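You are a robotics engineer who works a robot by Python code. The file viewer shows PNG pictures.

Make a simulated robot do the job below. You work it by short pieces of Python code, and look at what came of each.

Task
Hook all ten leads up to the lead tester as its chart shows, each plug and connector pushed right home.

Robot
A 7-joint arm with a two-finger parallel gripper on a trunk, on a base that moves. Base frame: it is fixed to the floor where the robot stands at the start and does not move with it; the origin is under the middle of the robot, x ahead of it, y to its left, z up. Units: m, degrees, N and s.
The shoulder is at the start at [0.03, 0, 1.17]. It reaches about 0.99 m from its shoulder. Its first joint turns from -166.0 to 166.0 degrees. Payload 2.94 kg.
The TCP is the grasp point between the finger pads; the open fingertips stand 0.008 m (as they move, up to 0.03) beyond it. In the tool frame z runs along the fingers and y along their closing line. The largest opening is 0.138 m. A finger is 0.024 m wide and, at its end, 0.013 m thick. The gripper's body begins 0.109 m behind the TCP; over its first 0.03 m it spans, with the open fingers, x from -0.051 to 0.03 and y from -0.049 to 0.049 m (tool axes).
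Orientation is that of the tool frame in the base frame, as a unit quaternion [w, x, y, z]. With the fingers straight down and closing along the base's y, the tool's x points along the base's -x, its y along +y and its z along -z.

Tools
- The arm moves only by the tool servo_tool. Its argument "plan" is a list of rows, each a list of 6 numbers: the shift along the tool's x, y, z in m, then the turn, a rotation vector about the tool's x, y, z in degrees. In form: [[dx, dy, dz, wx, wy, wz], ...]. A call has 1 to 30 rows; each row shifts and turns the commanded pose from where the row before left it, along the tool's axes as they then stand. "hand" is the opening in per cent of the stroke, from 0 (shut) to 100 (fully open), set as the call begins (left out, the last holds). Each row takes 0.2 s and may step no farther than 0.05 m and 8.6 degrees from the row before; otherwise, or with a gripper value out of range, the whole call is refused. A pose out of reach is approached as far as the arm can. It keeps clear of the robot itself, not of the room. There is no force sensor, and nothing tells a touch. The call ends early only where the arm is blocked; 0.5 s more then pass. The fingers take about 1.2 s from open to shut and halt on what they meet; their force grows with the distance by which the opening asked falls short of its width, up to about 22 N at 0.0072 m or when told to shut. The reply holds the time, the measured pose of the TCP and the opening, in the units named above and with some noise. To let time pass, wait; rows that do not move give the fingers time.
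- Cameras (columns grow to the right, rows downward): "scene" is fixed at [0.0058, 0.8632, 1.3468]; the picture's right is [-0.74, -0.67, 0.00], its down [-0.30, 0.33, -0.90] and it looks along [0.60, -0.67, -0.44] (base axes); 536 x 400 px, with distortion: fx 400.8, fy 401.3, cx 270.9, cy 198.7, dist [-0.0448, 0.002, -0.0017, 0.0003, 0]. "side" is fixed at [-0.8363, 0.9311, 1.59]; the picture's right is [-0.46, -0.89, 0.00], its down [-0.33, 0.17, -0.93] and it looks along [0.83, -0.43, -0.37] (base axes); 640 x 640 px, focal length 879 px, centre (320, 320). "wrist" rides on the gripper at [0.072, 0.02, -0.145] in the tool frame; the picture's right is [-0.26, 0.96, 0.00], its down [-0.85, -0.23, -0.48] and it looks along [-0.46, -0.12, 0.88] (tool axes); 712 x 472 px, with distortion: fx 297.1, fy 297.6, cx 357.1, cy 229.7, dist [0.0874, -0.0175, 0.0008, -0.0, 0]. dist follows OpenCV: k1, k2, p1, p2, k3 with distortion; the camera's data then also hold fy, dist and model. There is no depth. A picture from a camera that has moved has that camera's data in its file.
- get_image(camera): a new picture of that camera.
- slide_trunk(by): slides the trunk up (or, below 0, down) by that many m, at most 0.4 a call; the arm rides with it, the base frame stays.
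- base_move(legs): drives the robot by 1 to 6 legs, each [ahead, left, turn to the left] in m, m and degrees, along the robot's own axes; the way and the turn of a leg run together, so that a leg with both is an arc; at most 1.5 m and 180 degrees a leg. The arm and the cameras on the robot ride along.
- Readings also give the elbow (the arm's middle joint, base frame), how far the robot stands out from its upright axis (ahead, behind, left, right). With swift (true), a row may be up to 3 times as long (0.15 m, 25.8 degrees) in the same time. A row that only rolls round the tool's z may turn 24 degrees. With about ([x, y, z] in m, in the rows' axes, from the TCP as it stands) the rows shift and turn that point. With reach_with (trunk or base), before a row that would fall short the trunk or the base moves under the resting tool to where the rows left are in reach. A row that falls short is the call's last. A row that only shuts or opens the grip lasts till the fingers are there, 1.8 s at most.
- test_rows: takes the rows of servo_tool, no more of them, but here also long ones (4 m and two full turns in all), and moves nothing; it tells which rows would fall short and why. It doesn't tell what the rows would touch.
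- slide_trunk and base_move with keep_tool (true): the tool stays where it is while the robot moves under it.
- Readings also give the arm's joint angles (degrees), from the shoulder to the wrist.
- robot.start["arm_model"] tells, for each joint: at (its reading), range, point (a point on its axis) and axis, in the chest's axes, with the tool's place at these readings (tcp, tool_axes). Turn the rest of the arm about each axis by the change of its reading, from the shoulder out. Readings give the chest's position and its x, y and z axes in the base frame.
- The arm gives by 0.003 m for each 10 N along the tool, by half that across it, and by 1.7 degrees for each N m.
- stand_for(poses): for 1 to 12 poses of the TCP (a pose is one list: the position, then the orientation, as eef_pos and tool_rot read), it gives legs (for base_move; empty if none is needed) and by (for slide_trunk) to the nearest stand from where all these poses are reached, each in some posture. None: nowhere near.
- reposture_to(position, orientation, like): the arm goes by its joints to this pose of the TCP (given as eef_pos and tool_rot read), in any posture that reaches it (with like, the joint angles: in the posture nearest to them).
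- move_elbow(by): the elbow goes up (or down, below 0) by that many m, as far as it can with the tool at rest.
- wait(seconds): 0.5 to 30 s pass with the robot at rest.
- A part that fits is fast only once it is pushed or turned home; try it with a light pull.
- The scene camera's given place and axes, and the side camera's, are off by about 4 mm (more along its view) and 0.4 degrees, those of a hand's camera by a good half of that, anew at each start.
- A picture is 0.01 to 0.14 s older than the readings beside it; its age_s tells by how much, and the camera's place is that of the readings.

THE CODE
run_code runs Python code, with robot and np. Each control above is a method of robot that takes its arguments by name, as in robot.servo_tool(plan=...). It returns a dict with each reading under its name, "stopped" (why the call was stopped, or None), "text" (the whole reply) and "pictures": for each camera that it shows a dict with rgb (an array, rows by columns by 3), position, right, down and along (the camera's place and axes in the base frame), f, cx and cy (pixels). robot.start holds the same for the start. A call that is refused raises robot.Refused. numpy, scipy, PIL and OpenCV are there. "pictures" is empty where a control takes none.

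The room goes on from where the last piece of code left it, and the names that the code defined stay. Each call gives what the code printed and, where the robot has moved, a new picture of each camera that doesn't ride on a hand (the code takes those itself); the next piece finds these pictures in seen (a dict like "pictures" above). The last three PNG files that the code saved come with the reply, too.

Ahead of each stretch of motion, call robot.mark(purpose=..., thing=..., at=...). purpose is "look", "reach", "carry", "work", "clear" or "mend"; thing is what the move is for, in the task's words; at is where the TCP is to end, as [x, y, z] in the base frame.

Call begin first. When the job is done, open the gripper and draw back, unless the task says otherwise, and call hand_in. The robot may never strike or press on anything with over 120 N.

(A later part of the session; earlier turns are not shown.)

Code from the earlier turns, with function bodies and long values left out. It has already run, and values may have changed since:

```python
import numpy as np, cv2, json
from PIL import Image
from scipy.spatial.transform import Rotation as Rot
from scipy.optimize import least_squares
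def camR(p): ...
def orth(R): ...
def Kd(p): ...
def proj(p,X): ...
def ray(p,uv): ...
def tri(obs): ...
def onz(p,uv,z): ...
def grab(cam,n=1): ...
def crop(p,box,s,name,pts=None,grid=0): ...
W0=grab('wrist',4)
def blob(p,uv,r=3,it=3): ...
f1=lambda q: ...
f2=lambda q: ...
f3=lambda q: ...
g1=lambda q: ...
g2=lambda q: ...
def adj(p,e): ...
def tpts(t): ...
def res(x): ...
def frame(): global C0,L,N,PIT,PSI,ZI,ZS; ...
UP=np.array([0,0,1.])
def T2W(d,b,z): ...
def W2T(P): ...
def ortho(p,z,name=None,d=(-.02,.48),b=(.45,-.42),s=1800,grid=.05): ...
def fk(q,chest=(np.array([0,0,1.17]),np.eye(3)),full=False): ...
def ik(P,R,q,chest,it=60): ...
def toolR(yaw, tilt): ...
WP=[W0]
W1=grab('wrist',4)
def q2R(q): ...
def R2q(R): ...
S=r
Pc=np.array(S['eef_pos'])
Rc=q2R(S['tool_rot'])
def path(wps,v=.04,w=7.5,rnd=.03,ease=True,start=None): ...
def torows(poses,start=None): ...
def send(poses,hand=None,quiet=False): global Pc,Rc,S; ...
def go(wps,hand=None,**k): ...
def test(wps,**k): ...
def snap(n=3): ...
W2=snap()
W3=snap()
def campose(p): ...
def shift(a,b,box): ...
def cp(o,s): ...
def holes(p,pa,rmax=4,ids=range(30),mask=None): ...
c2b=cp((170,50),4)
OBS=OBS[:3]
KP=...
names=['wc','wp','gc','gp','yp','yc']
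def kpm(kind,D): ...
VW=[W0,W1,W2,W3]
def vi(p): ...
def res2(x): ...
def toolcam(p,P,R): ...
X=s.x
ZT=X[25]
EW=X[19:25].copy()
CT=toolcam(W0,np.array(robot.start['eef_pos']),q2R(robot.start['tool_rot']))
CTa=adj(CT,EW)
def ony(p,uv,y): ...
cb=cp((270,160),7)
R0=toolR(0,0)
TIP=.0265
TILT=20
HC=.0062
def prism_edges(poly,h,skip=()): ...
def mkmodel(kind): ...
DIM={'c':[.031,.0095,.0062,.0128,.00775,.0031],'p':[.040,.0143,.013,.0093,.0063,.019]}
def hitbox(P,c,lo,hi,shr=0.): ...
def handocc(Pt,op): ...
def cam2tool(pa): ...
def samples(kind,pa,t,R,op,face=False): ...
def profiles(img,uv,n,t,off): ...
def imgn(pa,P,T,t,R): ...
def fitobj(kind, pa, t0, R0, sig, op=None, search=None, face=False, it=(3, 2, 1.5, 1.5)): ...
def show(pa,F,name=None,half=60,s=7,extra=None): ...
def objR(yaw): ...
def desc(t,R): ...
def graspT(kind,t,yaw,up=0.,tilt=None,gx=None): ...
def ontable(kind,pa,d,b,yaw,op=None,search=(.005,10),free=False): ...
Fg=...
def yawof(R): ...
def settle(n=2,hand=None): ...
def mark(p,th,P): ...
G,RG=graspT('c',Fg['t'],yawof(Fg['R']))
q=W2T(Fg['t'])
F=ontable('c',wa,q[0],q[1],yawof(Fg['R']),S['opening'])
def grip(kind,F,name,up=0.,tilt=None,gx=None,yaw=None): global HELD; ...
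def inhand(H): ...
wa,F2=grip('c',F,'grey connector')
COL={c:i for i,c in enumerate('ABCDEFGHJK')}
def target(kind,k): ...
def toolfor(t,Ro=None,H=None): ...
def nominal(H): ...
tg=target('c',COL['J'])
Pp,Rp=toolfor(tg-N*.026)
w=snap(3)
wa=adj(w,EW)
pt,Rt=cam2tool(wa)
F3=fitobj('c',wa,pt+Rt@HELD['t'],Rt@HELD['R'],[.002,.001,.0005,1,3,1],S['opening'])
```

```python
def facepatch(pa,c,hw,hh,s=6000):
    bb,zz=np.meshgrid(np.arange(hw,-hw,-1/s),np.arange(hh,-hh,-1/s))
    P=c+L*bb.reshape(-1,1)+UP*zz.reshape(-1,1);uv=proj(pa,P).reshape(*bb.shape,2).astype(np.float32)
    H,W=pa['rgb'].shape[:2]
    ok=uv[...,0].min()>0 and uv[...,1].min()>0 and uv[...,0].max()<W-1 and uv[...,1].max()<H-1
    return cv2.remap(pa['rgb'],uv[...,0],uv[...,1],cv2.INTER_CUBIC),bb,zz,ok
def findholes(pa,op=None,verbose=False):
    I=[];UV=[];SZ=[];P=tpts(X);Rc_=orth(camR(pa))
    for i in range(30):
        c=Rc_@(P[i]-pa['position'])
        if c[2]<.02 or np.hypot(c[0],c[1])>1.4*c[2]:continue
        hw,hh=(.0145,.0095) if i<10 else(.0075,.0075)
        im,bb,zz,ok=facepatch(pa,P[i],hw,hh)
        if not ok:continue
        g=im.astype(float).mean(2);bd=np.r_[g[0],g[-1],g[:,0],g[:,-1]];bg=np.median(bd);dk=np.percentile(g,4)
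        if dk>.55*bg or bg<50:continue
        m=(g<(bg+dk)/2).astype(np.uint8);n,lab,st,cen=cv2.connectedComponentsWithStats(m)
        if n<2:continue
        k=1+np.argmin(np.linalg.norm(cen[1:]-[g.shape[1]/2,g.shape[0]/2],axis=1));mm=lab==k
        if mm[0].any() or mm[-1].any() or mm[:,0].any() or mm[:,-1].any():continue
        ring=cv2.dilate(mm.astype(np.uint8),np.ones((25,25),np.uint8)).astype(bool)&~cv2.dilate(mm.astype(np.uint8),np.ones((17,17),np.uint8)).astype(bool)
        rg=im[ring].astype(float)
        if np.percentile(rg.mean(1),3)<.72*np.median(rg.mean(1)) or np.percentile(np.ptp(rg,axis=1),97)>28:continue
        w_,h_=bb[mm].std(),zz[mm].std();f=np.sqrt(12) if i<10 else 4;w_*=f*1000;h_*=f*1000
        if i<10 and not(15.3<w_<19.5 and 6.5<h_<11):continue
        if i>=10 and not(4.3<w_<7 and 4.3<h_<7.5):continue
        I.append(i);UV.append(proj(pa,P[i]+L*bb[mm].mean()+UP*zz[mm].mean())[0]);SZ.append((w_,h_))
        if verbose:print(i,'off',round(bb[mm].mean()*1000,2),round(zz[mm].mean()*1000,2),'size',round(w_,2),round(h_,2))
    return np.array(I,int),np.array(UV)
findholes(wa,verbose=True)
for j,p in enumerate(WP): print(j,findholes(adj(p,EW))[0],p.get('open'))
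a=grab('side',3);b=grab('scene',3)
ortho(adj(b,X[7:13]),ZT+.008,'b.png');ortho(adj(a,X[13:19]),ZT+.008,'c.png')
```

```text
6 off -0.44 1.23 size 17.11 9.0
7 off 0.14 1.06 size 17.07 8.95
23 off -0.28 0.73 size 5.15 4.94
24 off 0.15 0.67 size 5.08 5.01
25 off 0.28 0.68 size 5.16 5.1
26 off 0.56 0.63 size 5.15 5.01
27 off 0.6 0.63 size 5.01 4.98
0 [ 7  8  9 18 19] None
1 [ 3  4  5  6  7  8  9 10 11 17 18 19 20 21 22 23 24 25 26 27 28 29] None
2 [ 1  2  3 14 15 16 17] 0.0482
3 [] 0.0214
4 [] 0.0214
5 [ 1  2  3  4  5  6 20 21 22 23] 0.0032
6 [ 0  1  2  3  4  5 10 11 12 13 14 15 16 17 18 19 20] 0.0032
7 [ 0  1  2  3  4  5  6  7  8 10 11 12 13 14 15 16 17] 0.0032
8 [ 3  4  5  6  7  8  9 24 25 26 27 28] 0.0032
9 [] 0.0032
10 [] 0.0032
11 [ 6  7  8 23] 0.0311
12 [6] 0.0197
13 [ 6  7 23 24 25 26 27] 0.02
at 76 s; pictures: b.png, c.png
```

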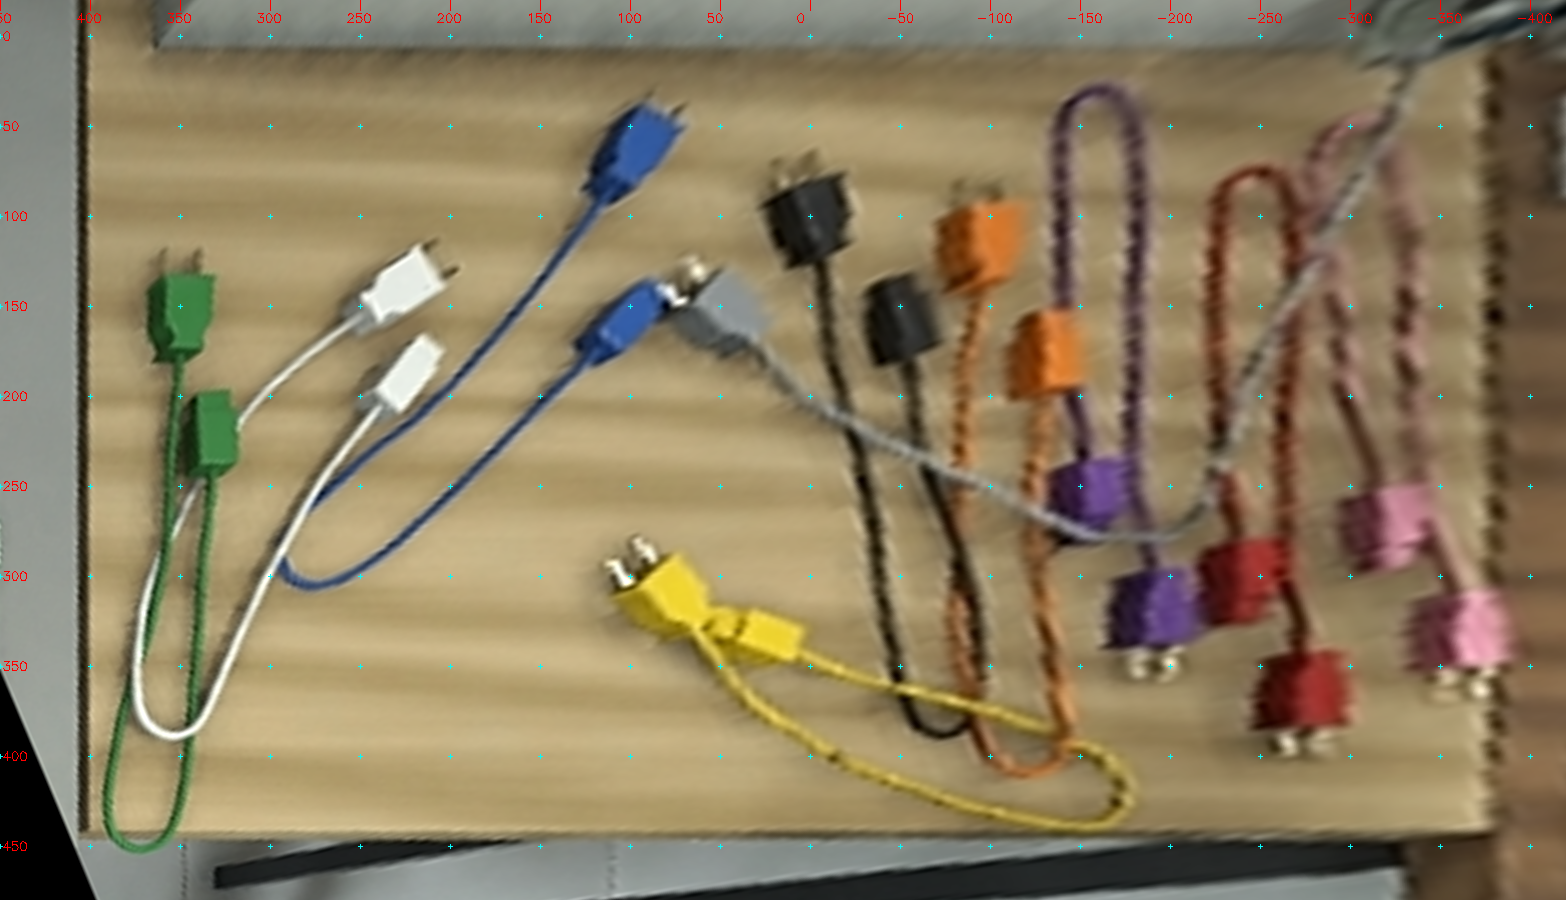

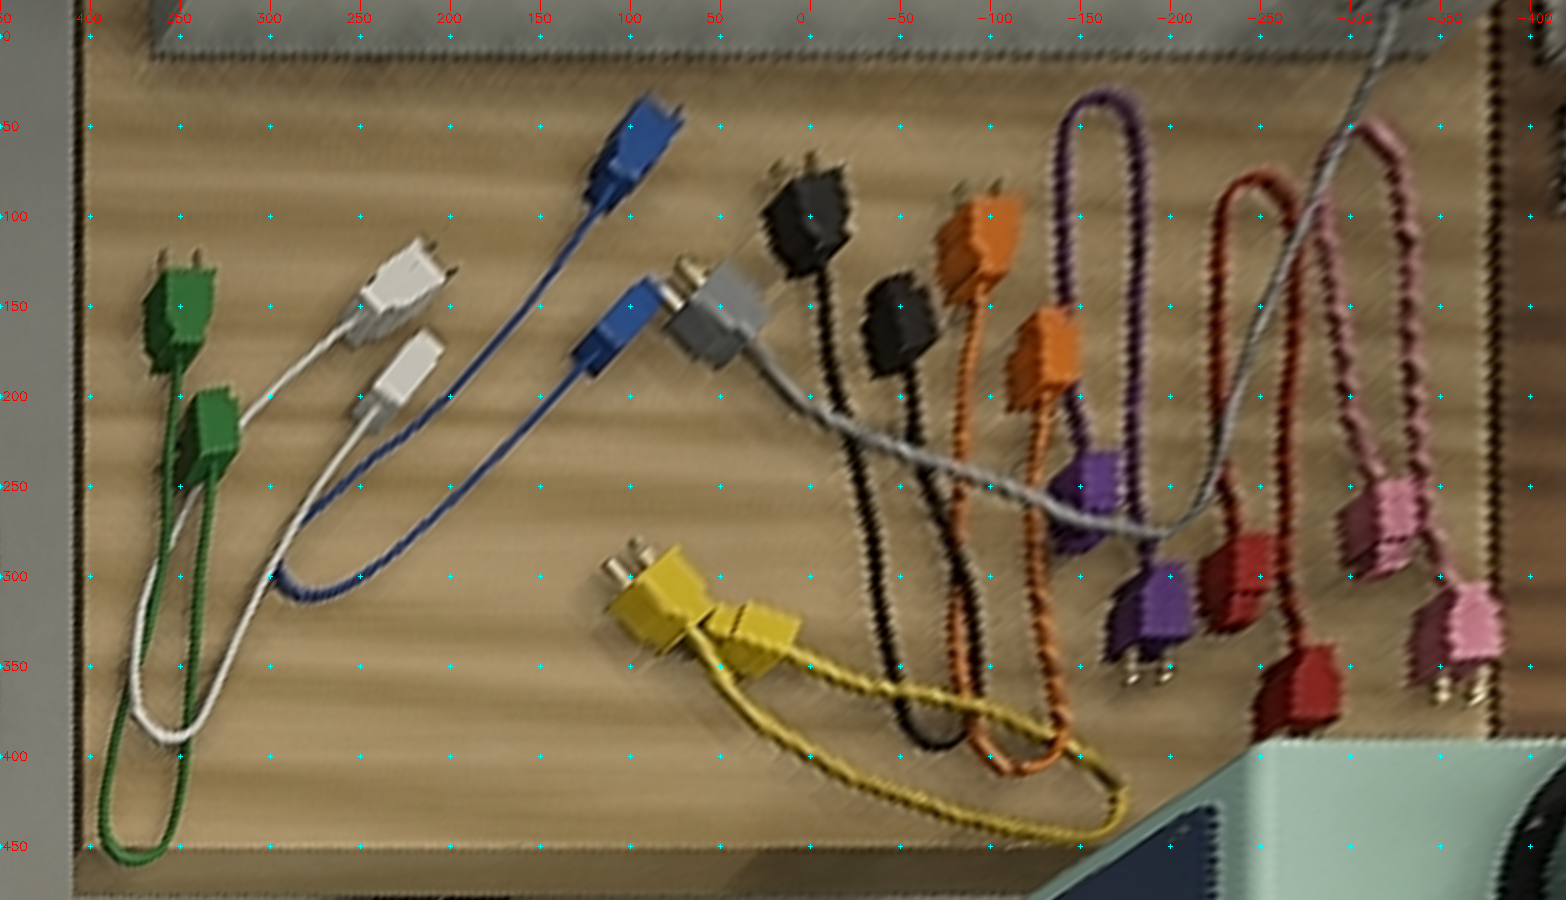

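```python
def refit(extra=True):
    global X,ZT,EW,CTa,VW
    VW=[W0,W1,W2,W3];O=OBS[:2]
    for p in WP:
        if 'holes' not in p: p['holes']=findholes(adj(p,EW))
        I,UV=p['holes']
        if len(I)>=2:
            if not any(p is q for q in VW):VW.append(p)
            O=O+[('wrist',p,I,UV)]
    nv=len(VW)
    def f(x):
        t=x[:7];P=tpts(t);E={'scene':x[7:13],'side':x[13:19],'wrist':x[19:25]};zt=x[25];D=x[26:37];Ob=x[37:55].reshape(6,3);V=x[55:].reshape(-1,6);r=[]
        cs=[adj(p,E['wrist']+V[j]) for j,p in enumerate(VW)]
        for c,p,i,uv in O: r.append((proj(cs[vi(p)] if c=='wrist' else adj(p,E[c]),P[i])-uv).ravel()/.15)
        for nm,p,ff,pts in KP:
            o=Ob[names.index(nm)];M=Rot.from_euler('z',o[2]).apply(kpm(nm[1],D))+[o[0],o[1],zt]
            r.append((proj(cs[vi(p)],M[:len(pts)])-np.array([ff(q) for q in pts])).ravel()/.6)
        for c,s in(('scene',1),('side',1),('wrist',.6)): r.append(E[c]/(s*np.array([.004,.004,.008,.007,.007,.007])))
        r.append((V/np.array([.0007]*3+[.002]*3)).ravel())
        r.append([(t[3]-zt-.055)/.001,(t[6]-.019)/.0001])
        ct=adj(CT,E['wrist'])
        tp=[[.012,-.0107,.0295],[-.012,-.0107,.0295],[.012,-.0241,.0295],[-.012,-.0241,.0295]]
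        r.append((proj(ct,tp)-[cb((469,241)),cb((545,470)),c2b((586,598)),c2b((634,724))]).ravel()/1.5)
        return np.concatenate(r)
    s=least_squares(f,np.r_[X[:55],np.zeros(6*nv)],loss='soft_l1',x_scale='jac',max_nfev=30);X=s.x;sd=np.sqrt(np.diag(np.linalg.inv(s.jac.T@s.jac)))
    print('tester',X[:7],np.degrees(X[2]),sd[:7]);print('hand-eye',X[19:25]*1000,sd[19:25]*1000);print('zt',X[25],sd[25]);print('D',X[26:37]*1000);print((X[55:].reshape(-1,6)*1000).round(1),np.std(s.fun))
    frame();ZT=X[25];EW=X[19:25].copy();CTa=adj(CT,EW)
    print('cam in tool',CTa['position'],'tips',ony(CTa,cb((469,241)),-.0107),ony(CTa,cb((545,470)),-.0107),ony(CTa,c2b((586,598)),-.0241),ony(CTa,c2b((634,724)),-.0241))
    return s,O
s,O=refit()
k=0
for c,p,i,uv in O:
    n=2*len(i);print(c,len(i),(s.fun[k:k+n]*.15).std().round(3));k+=n
```

```text
tester [0.7889 0.2732 0.3303 0.8345 0.9046 0.068  0.019 ] 18.923782913135273 [0.0006 0.0005 0.0016 0.0014 0.0013 0.0001 0.    ]
hand-eye [-0.975  -2.6635 -2.3399  1.0977  0.6897 -0.9517] [0.5103 0.5411 1.2993 0.8871 1.2728 1.4831]
zt 0.7797504189469918 0.0014425478987918248
D [30.9749  9.5697  6.2347 12.8377  7.7601  3.1171 40.1619 14.3742  9.3527  6.3669 19.3713]
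[[ 0.6  0.4  0.5  1.2 -1.3 -0.1]
 [ 0.2 -0.   1.  -0.6  2.   1. ]
 [-0.2  0.   0.   0.4  0.8  0. ]
 [ 0.3  0.   0.1 -0.3 -0.1 -0.5]
 [-0.6 -0.4  0.3  0.5  1.3  1.1]
 [-0.3 -0.  -0.7 -0.2  0.3 -1.3]
 [-0.1 -0.5 -0.3  0.4 -0.2  0.1]
 [ 0.2  0.8 -0.4 -0.4 -0.8 -1.7]
 [ 0.   0.4  0.3  1.5 -0.5 -0.4]
 [-0.7 -0.3 -0.7 -1.8 -0.3  1.8]] 0.5224913365357651
cam in tool [ 0.0756  0.02   -0.1458] tips [ 0.0122 -0.0107  0.0283] [-0.012  -0.0107  0.0288] [ 0.0124 -0.0241  0.0281] [-0.0117 -0.0241  0.0293]
scene 30 0.087
side 30 0.039
wrist 5 0.045
wrist 22 0.033
wrist 7 0.022
wrist 10 0.039
wrist 17 0.033
wrist 17 0.034
wrist 12 0.049
wrist 4 0.032
wrist 7 0.036
at 76 s; pictures: none, as the robot has not moved
```

```python
TIP=.0287
def pnp(p,verbose=False,sp=.001,sr=.0025):
    pa=adj(p,EW);I,UV=findholes(pa)
    if len(I)==0: return pa,0
    P=tpts(X)[I];sg=np.array([sp]*3+[sr]*3)
    s=least_squares(lambda v:np.r_[(proj(adj(pa,v),P)-UV).ravel()/.06,v/sg],np.zeros(6),x_scale=sg,loss='soft_l1',f_scale=2)
    if verbose:print('pnp',I,(s.x*1000).round(1),'res',(s.fun[:-6]*.06).std().round(3))
    return adj(pa,s.x),len(I)
# base line of the tester
for j in(5,8,13):
    pa,n=pnp(WP[j]);out=[]
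    for b in np.arange(-.33,.3,.03):
        c=T2W(0,b,ZT);im,bb,zz,ok=facepatch(pa,c,.005,.008)
        pt,Rt=cam2tool(pa)
        if not ok or handocc((c[None]-pt)@Rt,WP[j]['open'])[0]:continue
        ch=(im[...,0].astype(float)-im[...,2])/im.astype(float).sum(2);pr=ch.mean(1);lv=(pr[:8].mean()+pr[-25:-15].mean())/2;k=np.argmax(pr>lv);out.append(zz[k,0]*1000)
    print(j,np.round(out,1))
sets={'c':[(10,.296,.009,-68),(10,.367,.068,88),(11,.296,.011,-68),(11,.367,.068,88),(4,.172,.318,0),(4,.188,.222,-38),(11,.14,.097,-40),(8,.14,.097,-40)],'p':[(10,.399,.146,88),(10,.251,.09,-82),(11,.251,.09,-82),(4,.114,.216,-30),(11,.082,-.009,10)]}
ims=[]
for kind in 'cp':
    for rep in range(2):
        Fs=[]
        for j,d,b,y in sets[kind]:
            pa=pnp(WP[j])[0];F=ontable(kind,pa,d,b,y,WP[j]['open'],(.008,12));Fs.append((pa,F))
            if rep==1:print(kind,j,desc(F['t'],F['R']),F['rms'],F['n']);ims.append(show(pa,F,half=50,s=3))
        D0=np.array(DIM[kind])
        def warp(P,D):
            Q=P.copy()
            if kind=='c':
                nose=(P[:,0]>1e-5);Q[~nose]*=[D[0]/D0[0],D[1]/D0[1],D[2]/D0[2]];Q[nose]*=[D[3]/D0[3],D[4]/D0[4],D[5]/D0[5]]
            else:
                body=P[:,0]<1e-5;side=body&(P[:,0]<-.004)&(P[:,0]>-.03);Q[body,2]*=D[4]/D0[4];Q[P[:,0]<-.035,0]*=D[0]/D0[0];Q[side,1]*=D[2]/D0[2]
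            return Q
        def f(x):
            D=x[:6];r=[(D-D0)/.002];h=D[2] if kind=='c' else D[4]
            for k,(pa,F) in enumerate(Fs):
                v=x[6+4*k:10+4*k];m=F['w']>.15;R=objR(yawof(F['R'])+v[2]);t=np.array([F['t'][0]+v[0],F['t'][1]+v[1],ZT+h+v[3]])
                r+=[((proj(pa,warp(F['P'][m],D)@R.T+t)-F['tg'])*F['nrm'][m]).sum(1)*F['w'][m]/.4,[v[3]/.0003]]
            return np.concatenate(r)
        s=least_squares(f,np.r_[D0,np.zeros(4*len(Fs))],loss='soft_l1',x_scale='jac');DIM[kind]=list(s.x[:6]);print(kind,s.x[:6]*1000)
while len(ims)<15:ims.append(ims[0]*0)
Image.fromarray(np.vstack([np.hstack(ims[i:i+5]) for i in(0,5,10)])).save('a.png')
```

```text
5 [2.  2.  2.  2.  2.2 2.  2.  2.  2.2 2.2 2.2]
8 [2.3 2.3 2.2 2.2 2.2 2.2 1.8 2.  1.8 2.  2.2 2.  2.  2.2]
13 [ 2.7  2.5 -2.2  2.2  2.3  2.2  2.2  1.8  1.8  1.8  1.8]
c [31.3928  9.6829  6.126  13.2112  8.0398  2.9173]
c 10 d 296.5 b 7.2 h 6.2 yaw -66.4 pitch(down) -0.2 roll 0.0 0.3 117
c 10 d 366.7 b 67.9 h 6.2 yaw 87.6 pitch(down) 0.5 roll -0.1 0.23 142
c 11 d 296.1 b 9.1 h 6.1 yaw -67.7 pitch(down) -0.1 roll -0.1 0.26 147
c 11 d 366.0 b 68.4 h 6.3 yaw 88.3 pitch(down) 0.3 roll 0.1 0.22 141
c 4 d 171.4 b 318.4 h 6.2 yaw -2.2 pitch(down) 0.3 roll -0.2 0.33 152
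c 4 d 188.3 b 220.9 h 6.2 yaw -39.6 pitch(down) 0.0 roll -0.2 0.18 133
c 11 d 148.8 b 95.8 h 6.2 yaw -41.9 pitch(down) 0.1 roll -0.1 0.27 140
c 8 d 149.6 b 96.0 h 6.2 yaw -41.9 pitch(down) -0.0 roll 0.0 0.19 152
c [31.3744  9.7055  6.1721 13.1869  8.0645  2.9728]
p [40.9545 14.3    13.095   9.3     6.0865 19.    ]
p 10 d 399.5 b 146.1 h 6.2 yaw 86.9 pitch(down) -0.0 roll -0.1 0.26 121
p 10 d 251.4 b 89.0 h 6.2 yaw -82.5 pitch(down) -0.0 roll -0.1 0.11 111
p 11 d 239.9 b 83.3 h 6.2 yaw -70.4 pitch(down) 0.0 roll 0.1 0.54 54
p 4 d 112.8 b 215.3 h 6.2 yaw -29.7 pitch(down) 0.1 roll -0.1 0.12 108
p 11 d 81.6 b 2.4 h 6.2 yaw 14.2 pitch(down) 0.1 roll 0.2 0.13 111
p [40.8702 14.3    13.0414  9.3     6.2092 19.    ]
at 76 s; pictures: a.png
```

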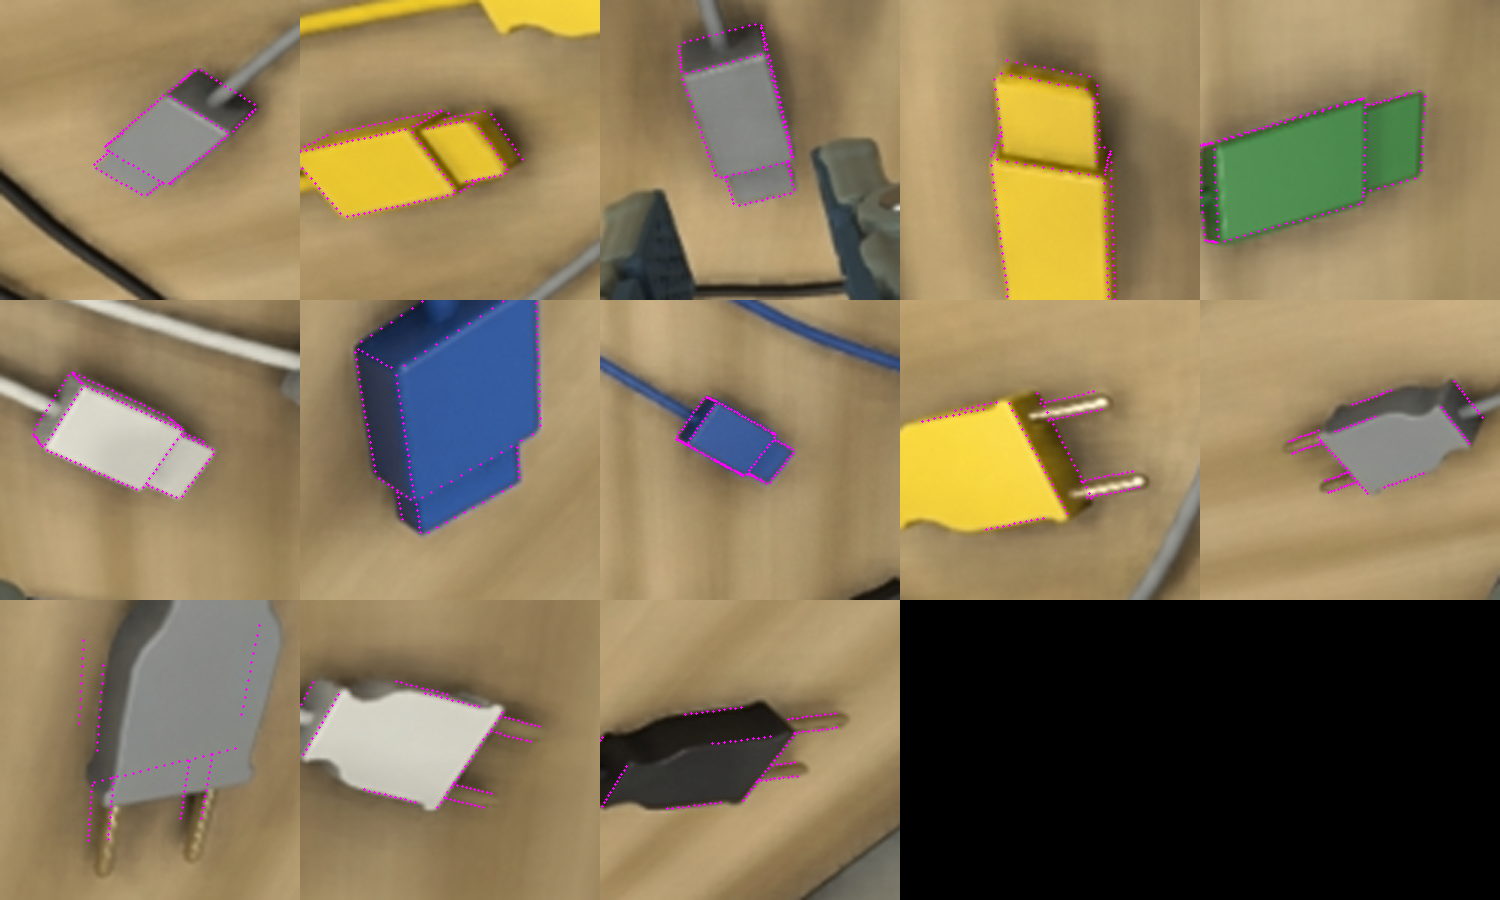

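```python
def multi(kind,js,d,b,y):
    Fs=[]
    for j in js:
        pa,n=pnp(WP[j]);F=ontable(kind,pa,d,b,y,WP[j]['open'],(.003,4))
        if F['n']>25 and F['rms']<.4:Fs.append((pa,F));print('   ',j,n,desc(F['t'],F['R']),F['rms'],F['n'])
    def f(v):
        R=objR(y+v[3]);t=T2W(d+v[0],b+v[1],ZT+HC+v[2])
        return np.concatenate([((proj(pa,F['P'][F['w']>.15]@R.T+t)-F['tg'])*F['nrm'][F['w']>.15]).sum(1)*F['w'][F['w']>.15]/.3 for pa,F in Fs])
    s=least_squares(f,np.zeros(4),loss='soft_l1',x_scale='jac');print(kind,'axis below inlet',(ZI-ZT-HC-s.x[2])*1000,np.sqrt(np.diag(np.linalg.inv(s.jac.T@s.jac)))[2]*1000)
multi('p',[1,5,6,7,8,11,12],.0816,.0024,14)
multi('c',[1,2,5,8,11,12],.149,-.046,12)
multi('p',[0,1,2,5,8,11,12],.0965,-.096,0)
multi('c',[6,7,8,11],.149,.096,-42)
multi('c',[0,1,2,10,11,12],.366,.068,88)
```

```text
Traceback (most recent call last):
  File "code32", line 11, in <module>
    multi('p',[1,5,6,7,8,11,12],.0816,.0024,14)
    ~~~~~^^^^^^^^^^^^^^^^^^^^^^^^^^^^^^^^^^^^^^
  File "code32", line 5, in multi
    pa,n=pnp(WP[j]);F=ontable(kind,pa,d,b,y,WP[j]['open'],(.003,4))
                                            ~~~~~^^^^^^^^
KeyError: 'open'
at 76 s; pictures: none, as the robot has not moved
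```

```python
WP[0]['open']=WP[1]['open']=.138
for a in [('p',[1,5,6,7,8,11,12],.0816,.0024,14),('c',[1,2,5,8,11,12],.149,-.046,12),('p',[0,1,2,5,8,11,12],.0965,-.096,0),('c',[6,7,8,11],.149,.096,-42),('c',[0,1,2,10,11,12],.366,.068,88)]:
    try: multi(*a)
    except Exception as e: print('fail',e)
pa,n=pnp(WP[13]);im,bb,zz,ok=facepatch(pa,T2W(0,-.15,ZT+.03),.05,.04,s=12000);Image.fromarray(im).save('a.png')
```

```text
1 22 d 82.4 b 2.7 h 6.2 yaw 13.2 pitch(down) -0.1 roll -0.0 0.16 115
    5 10 d 82.4 b 2.4 h 6.2 yaw 12.3 pitch(down) -0.2 roll -0.1 0.33 120
    6 17 d 83.0 b 1.7 h 6.2 yaw 8.7 pitch(down) -0.0 roll -0.1 0.27 67
    7 17 d 82.6 b 2.8 h 6.2 yaw 12.4 pitch(down) -0.1 roll -0.1 0.28 125
    11 4 d 81.7 b 2.5 h 6.2 yaw 14.1 pitch(down) 0.0 roll 0.2 0.09 110
    12 1 d 82.0 b 2.7 h 6.2 yaw 14.4 pitch(down) 0.0 roll 0.0 0.17 107
p axis below inlet 48.10844546380041 0.056169254110365725
    1 22 d 147.0 b -48.4 h 6.2 yaw 13.6 pitch(down) -0.1 roll -0.0 0.12 148
    2 7 d 146.8 b -48.9 h 6.2 yaw 12.6 pitch(down) 0.0 roll -0.0 0.22 147
    8 13 d 147.0 b -48.8 h 6.2 yaw 12.6 pitch(down) -0.1 roll -0.1 0.25 152
    11 4 d 146.5 b -49.5 h 6.2 yaw 12.4 pitch(down) -0.0 roll -0.1 0.18 113
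    12 1 d 146.9 b -49.5 h 6.2 yaw 12.4 pitch(down) -0.1 roll -0.1 0.19 119
c axis below inlet 48.015313047991924 0.06245626136405475
    1 22 d 96.1 b -95.8 h 6.2 yaw -4.0 pitch(down) -0.1 roll -0.0 0.24 116
    2 7 d 96.0 b -95.1 h 6.2 yaw 2.9 pitch(down) -0.1 roll 0.0 0.13 86
    8 13 d 96.3 b -95.3 h 6.2 yaw 1.7 pitch(down) 0.2 roll 0.1 0.19 120
    11 4 d 95.8 b -96.4 h 6.2 yaw 0.7 pitch(down) -0.1 roll 0.2 0.16 91
    12 1 d 96.0 b -96.5 h 6.2 yaw 0.3 pitch(down) -0.1 roll -0.0 0.22 60
p axis below inlet 47.8136789943596 0.09258177919280186
    6 17 d 149.8 b 96.1 h 6.2 yaw -43.0 pitch(down) -0.0 roll 0.0 0.17 142
    7 17 d 149.8 b 96.2 h 6.2 yaw -42.8 pitch(down) -0.0 roll 0.1 0.21 148
    8 13 d 149.6 b 96.1 h 6.2 yaw -41.9 pitch(down) -0.0 roll 0.0 0.18 152
    11 4 d 148.9 b 95.8 h 6.2 yaw -42.0 pitch(down) 0.1 roll -0.1 0.23 142
c axis below inlet 48.15034374636248 0.06792429715566375
    0 5 d 365.5 b 68.9 h 6.2 yaw 87.7 pitch(down) -0.0 roll -0.1 0.18 150
    1 22 d 365.6 b 68.8 h 6.2 yaw 87.6 pitch(down) 0.1 roll -0.0 0.15 151
    2 7 d 365.9 b 68.3 h 6.2 yaw 87.9 pitch(down) -0.1 roll -0.0 0.09 157
    10 0 d 366.7 b 67.9 h 6.2 yaw 87.6 pitch(down) 0.5 roll -0.1 0.23 140
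    11 4 d 366.0 b 68.4 h 6.3 yaw 88.4 pitch(down) 0.3 roll -0.0 0.24 141
    12 1 d 367.0 b 68.9 h 6.4 yaw 88.3 pitch(down) 0.6 roll -0.2 0.3 145
c axis below inlet 47.96169673230139 0.05579316514650483
at 76 s; pictures: a.png
```

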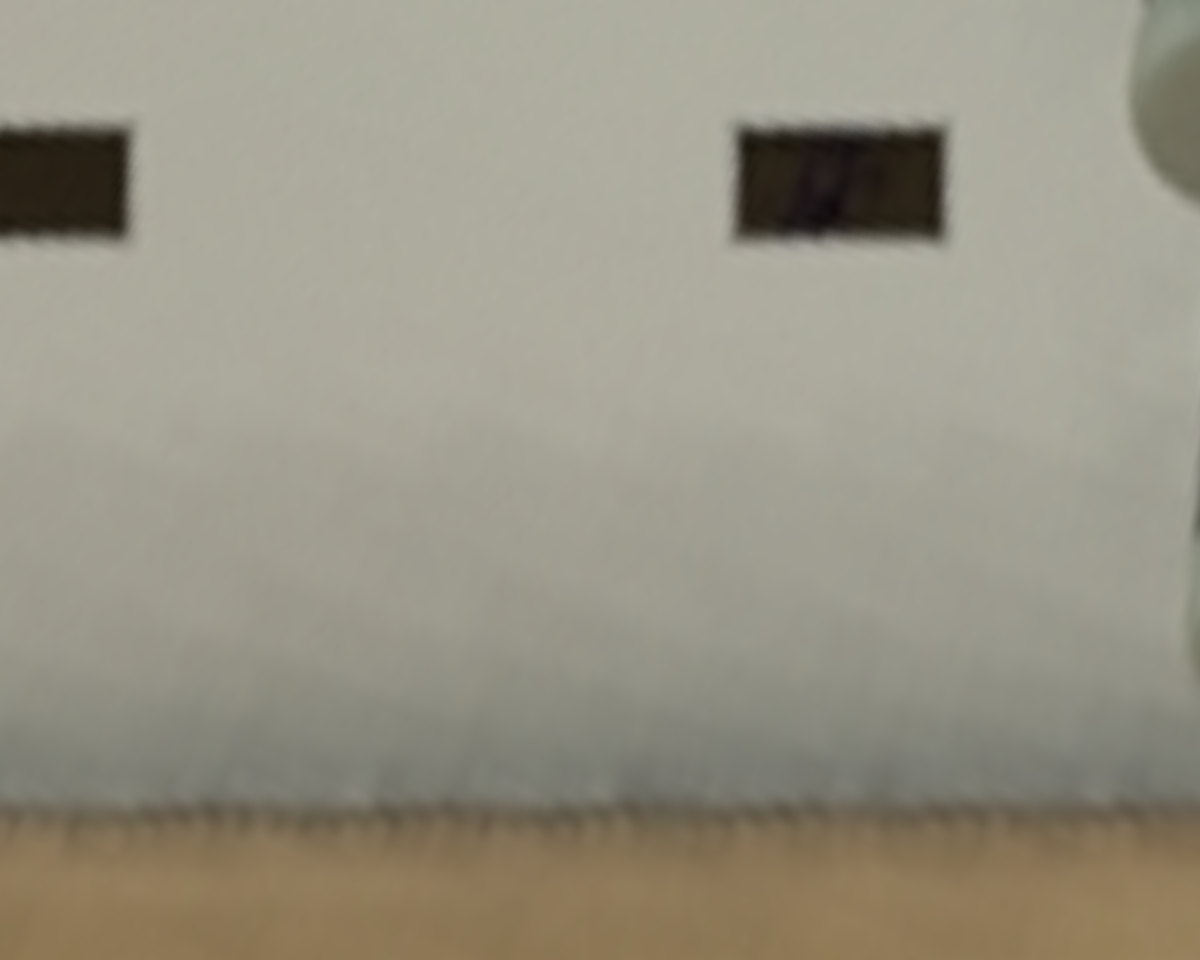

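```python
ZT=ZI-.048-HC
DIM['c']=[.0314,.0097,.0062,.0132,.00805,.0031];DIM['p']=[.0409,.0143,.01305,.0093,.0062,.019]
def heldfit(p,H,sig=(.002,.0005,.0003,.5,1.5,.7),face=False,verbose=True):
    pa,n=pnp(p,verbose);pt,Rt=cam2tool(pa)
    F=fitobj(H['kind'],pa,pt+Rt@H['t'],Rt@H['R'],list(sig),H['op'],face=face)
    H2=dict(H,t=Rt.T@(F['t']-pt),R=Rt.T@F['R'])
    if verbose:print(desc(F['t'],F['R']),F['rms'],F['n'],'|',inhand(H2))
    return pa,F,H2
pa,n=pnp(WP[12],True);pt,Rt=cam2tool(pa)
print('tool z by camera',pt[2],'cmd',WP[12]['Pc'][2])
F=ontable('c',pa,.298,.0095,-68,.0197,(.003,3));HELD.update(t=Rt.T@(F['t']-pt),R=Rt.T@F['R']);print(desc(F['t'],F['R']),inhand(HELD))
for sg in(.0002,.003):
    heldfit(WP[12],HELD,(.002,.0005,sg,.5,1.5,.7));pa,F,H2=heldfit(WP[13],HELD,(.002,.0005,sg,.5,1.5,.7))
pt,Rt=cam2tool(pa);print('tool by pnp - cmd',(W2T(pt)-W2T(Pc))*1000,np.degrees(Rot.from_matrix(Rt@Rc.T).as_rotvec()))
print('target',(W2T(target('c',8))-[0,0,ZT])*1000)
show(pa,F,'b.png',half=45,s=12)
```

```text
pnp [6] [ 0.2  0.4 -0.4  1.  -1.2 -0.5] res 0.0
tool z by camera 0.8118570601362387 cmd 0.8120210156550849
d 297.6 b 10.0 h 6.2 yaw -68.0 pitch(down) -0.1 roll -0.0 in hand: fwd 17.49 left 0.31 up 1.67 yaw -0.6 pitch(down) -0.2 roll -0.1
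pnp [6] [ 0.2  0.4 -0.4  1.  -1.2 -0.5] res 0.0
d 297.6 b 10.0 h 6.2 yaw -68.0 pitch(down) -0.1 roll -0.1 0.14 70 | in hand: fwd 17.51 left 0.30 up 1.67 yaw -0.6 pitch(down) -0.2 roll -0.1
pnp [ 6  7 23 24 25 26 27] [-0.7 -0.2 -0.7 -2.3 -0.7  2.3] res 0.029
d 22.1 b -237.7 h 53.9 yaw -1.0 pitch(down) -1.0 roll -0.3 0.32 55 | in hand: fwd 19.35 left 0.40 up 1.69 yaw -1.2 pitch(down) -1.1 roll -0.3
pnp [6] [ 0.2  0.4 -0.4  1.  -1.2 -0.5] res 0.0
d 297.6 b 10.0 h 6.3 yaw -68.0 pitch(down) -0.1 roll -0.1 0.14 70 | in hand: fwd 17.45 left 0.32 up 1.72 yaw -0.6 pitch(down) -0.2 roll -0.1
pnp [ 6  7 23 24 25 26 27] [-0.7 -0.2 -0.7 -2.3 -0.7  2.3] res 0.029
d 22.8 b -237.6 h 54.6 yaw -1.1 pitch(down) -0.8 roll -0.3 0.34 56 | in hand: fwd 18.62 left 0.53 up 2.34 yaw -1.3 pitch(down) -0.9 roll -0.3
tool by pnp - cmd [-1.4532  0.1798  0.3855] [-0.015   0.0725  0.13  ]
target [   0.     -238.0014   54.2   ]
at 76 s; pictures: b.png
```

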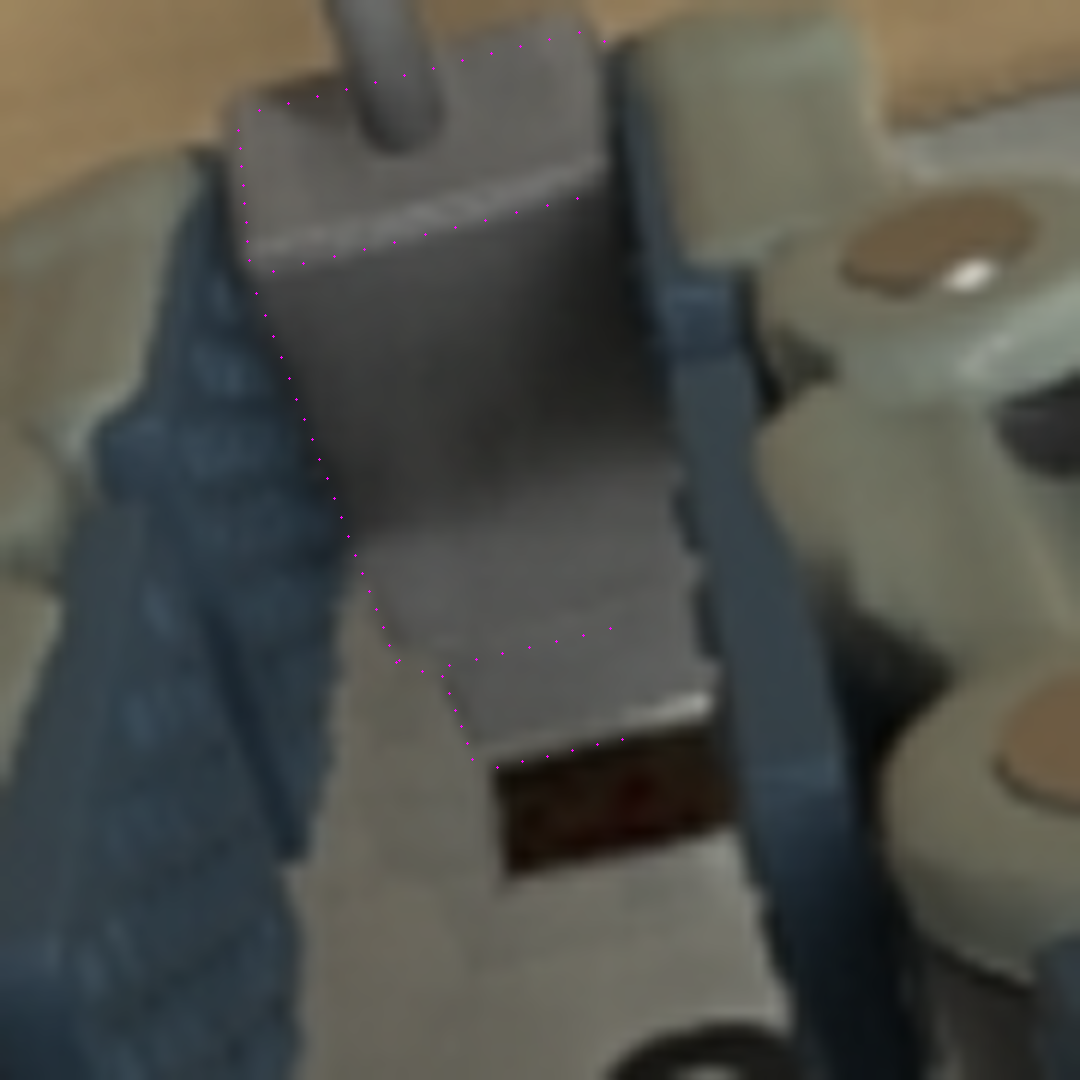

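```python
def where(p,H=None,verbose=True):
    H=H or HELD;pa,n=pnp(p,verbose);pt,Rt=cam2tool(pa);t=pt+Rt@H['t'];R=Rt@H['R']
    if verbose: print('  held at',desc(t,R),'| tool-cmd',((W2T(pt)-W2T(p['Pc']))*1000).round(1))
    return pa,t,R
def overlay(pa,t,R,kind,op,name=None,half=45,s=12,face=True):
    P,T,Wt=samples(kind,pa,t,R,op,face);return show(pa,dict(t=t,uv=proj(pa,P@R.T+t)),name,half,s)
HELD['R']=nominal(HELD)['R'];HELD['t']=HELD['t']+HELD['R']@[0,-.00015,-.0001]
pa,t,R=where(WP[13]);a1=overlay(pa,t,R,'c',.0197,s=8)
tg=target('c',8)
mark('work','grey connector',Pc+tg-t)
go([(Pc+(tg-N*.0155)-t,Rc)],v=.01);settle(2)
w=snap(3);pa,t,R=where(w);a2=overlay(pa,t,R,'c',.0197,s=8)
Image.fromarray(np.hstack([a1,a2])).save('a.png')
```

```text
pnp [ 6  7 23 24 25 26 27] [-0.7 -0.2 -0.7 -2.3 -0.7  2.3] res 0.029
  held at d 23.9 b -238.0 h 53.8 yaw 0.1 pitch(down) 0.1 roll 0.0 | tool-cmd [-1.5  0.2  0.4]
t 76.9 at dbz [  44.2 -238.4  859.6] err dbz [ 0.5  0.5 -1.1] rot [0.13 0.18 0.01] open 0.02 q [25.2, 64.6, 7.4, 62.2, 1.9, 35.1, -24.7] 
pnp [ 6  7 23 24 25 26 27] [-0.5 -0.1  0.5 -0.5 -2.5  0.1] res 0.031
  held at d 17.0 b -239.6 h 53.1 yaw 0.2 pitch(down) 0.1 roll 0.0 | tool-cmd [ 0.  -1.4 -0.7]
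at 77 s; pictures: scene, side, a.png
```

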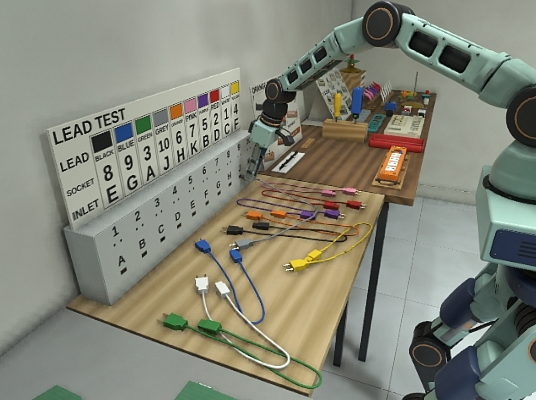

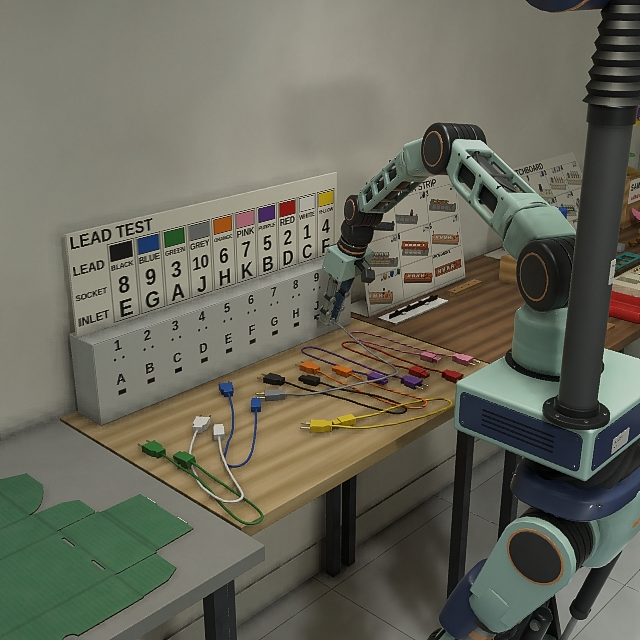

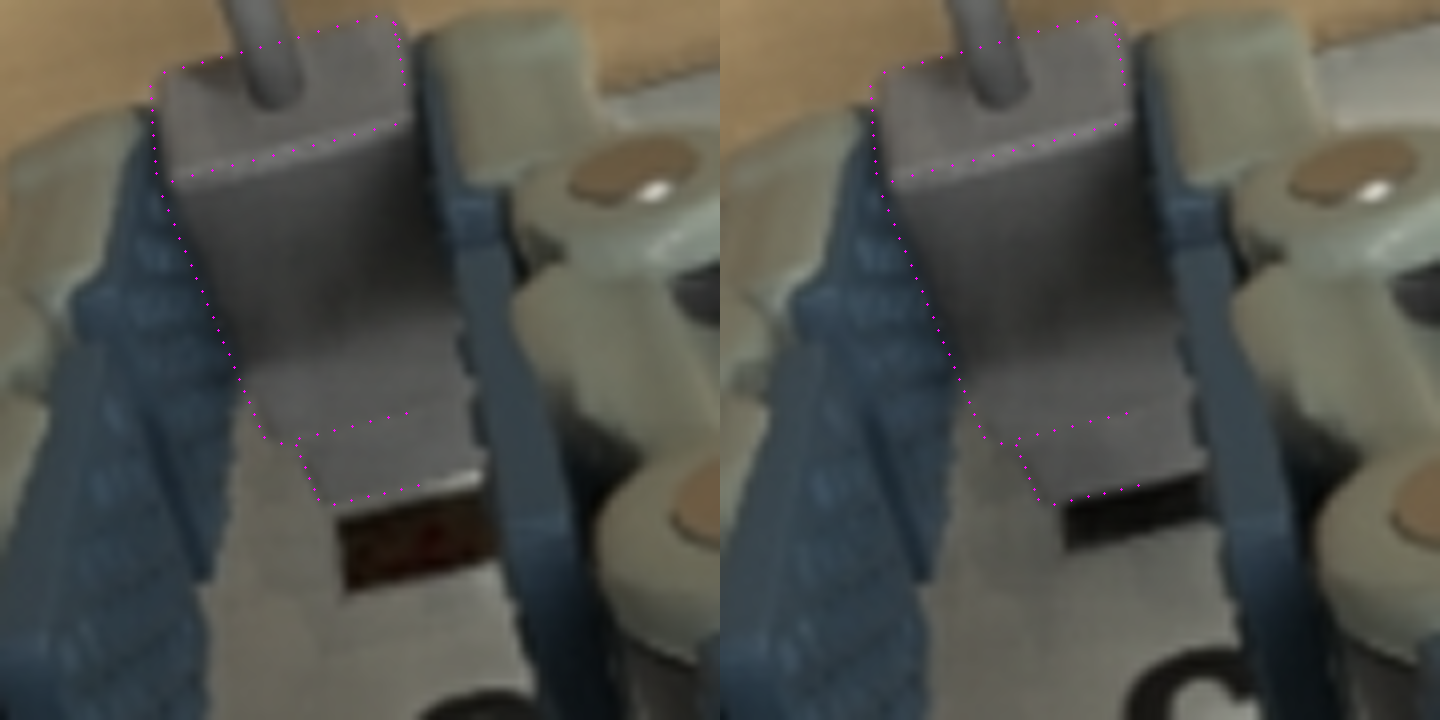

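```python
go([(Pc+(tg-N*.0143)-t,Rc)],v=.01);settle(2)
w=snap(3);pa,t,R=where(w);overlay(pa,t,R,'c',.0197,'a.png')
```

```text
t 78.1 at dbz [  41.6 -236.8  860.6] err dbz [ 0.6 -0.4  0.3] rot [0.04 0.03 0.01] open 0.02 q [24.9, 64.7, 7.3, 61.7, 1.9, 35.4, -24.4] 
pnp [ 6  7 23 24 25 26 27] [ 0.2  0.4  0.7 -0.8 -2.1  0.1] res 0.032
  held at d 14.3 b -238.0 h 54.4 yaw 0.1 pitch(down) 0.1 roll 0.0 | tool-cmd [ 0.  -1.4 -0.5]
at 79 s; pictures: scene, side, a.png
```

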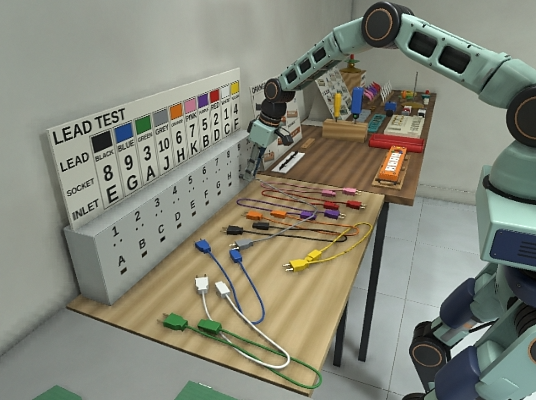

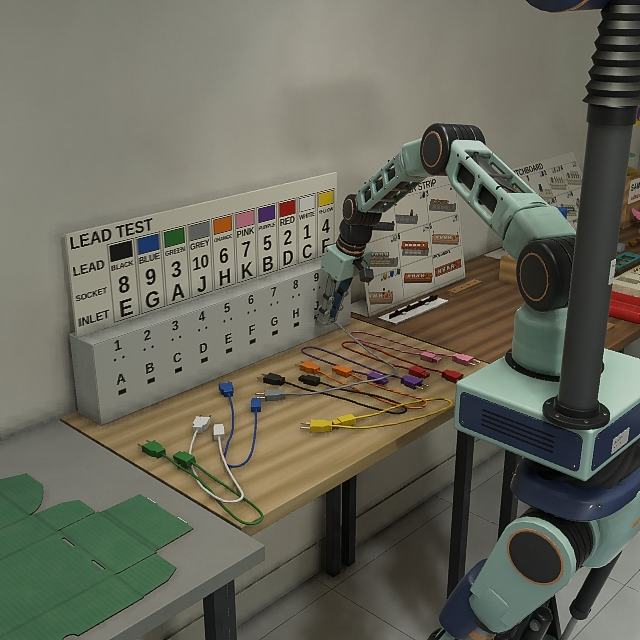

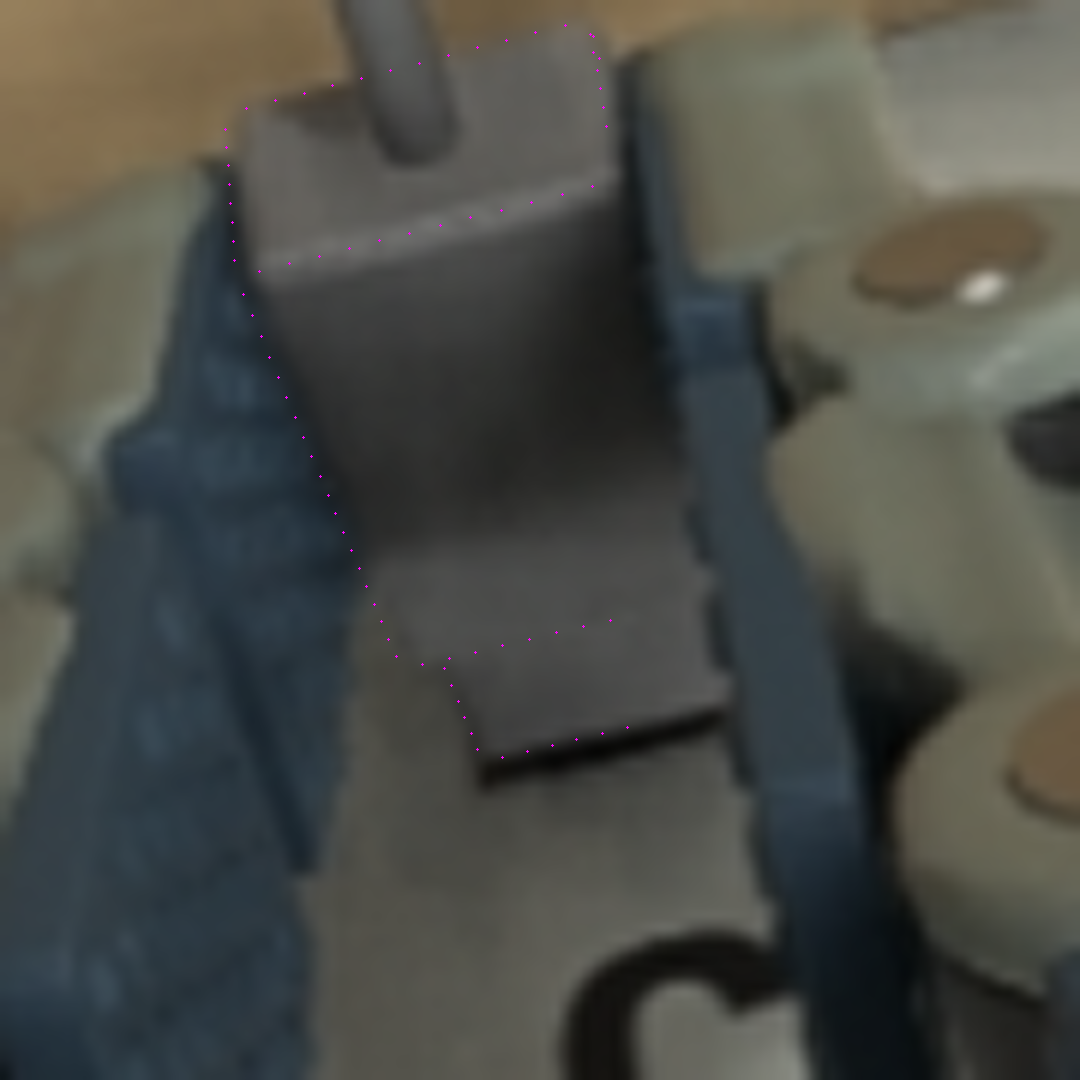

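```python
go([(Pc+N*.007,Rc)],v=.005,ease=False);settle(1)
w=snap(3);pa,t,R=where(w);overlay(pa,t,R,'c',.0197,'a.png')
```

```text
t 79.2 at dbz [  34.6 -236.8  860.6] err dbz [ 2.7  0.5 -1.2] rot [-0.2   0.24 -0.15] open 0.02 q [24.3, 65.8, 7.0, 59.2, 1.8, 36.9, -23.9] 
pnp [ 6  7  9 23 24 25 26 27] [ 0.3  0.5 -0.9 -0.6  0.1  0.5] res 0.038
  held at d 8.8 b -238.0 h 54.0 yaw 0.0 pitch(down) 0.2 roll -0.1 | tool-cmd [ 1.4 -1.3 -0.8]
at 80 s; pictures: scene, side, a.png
```

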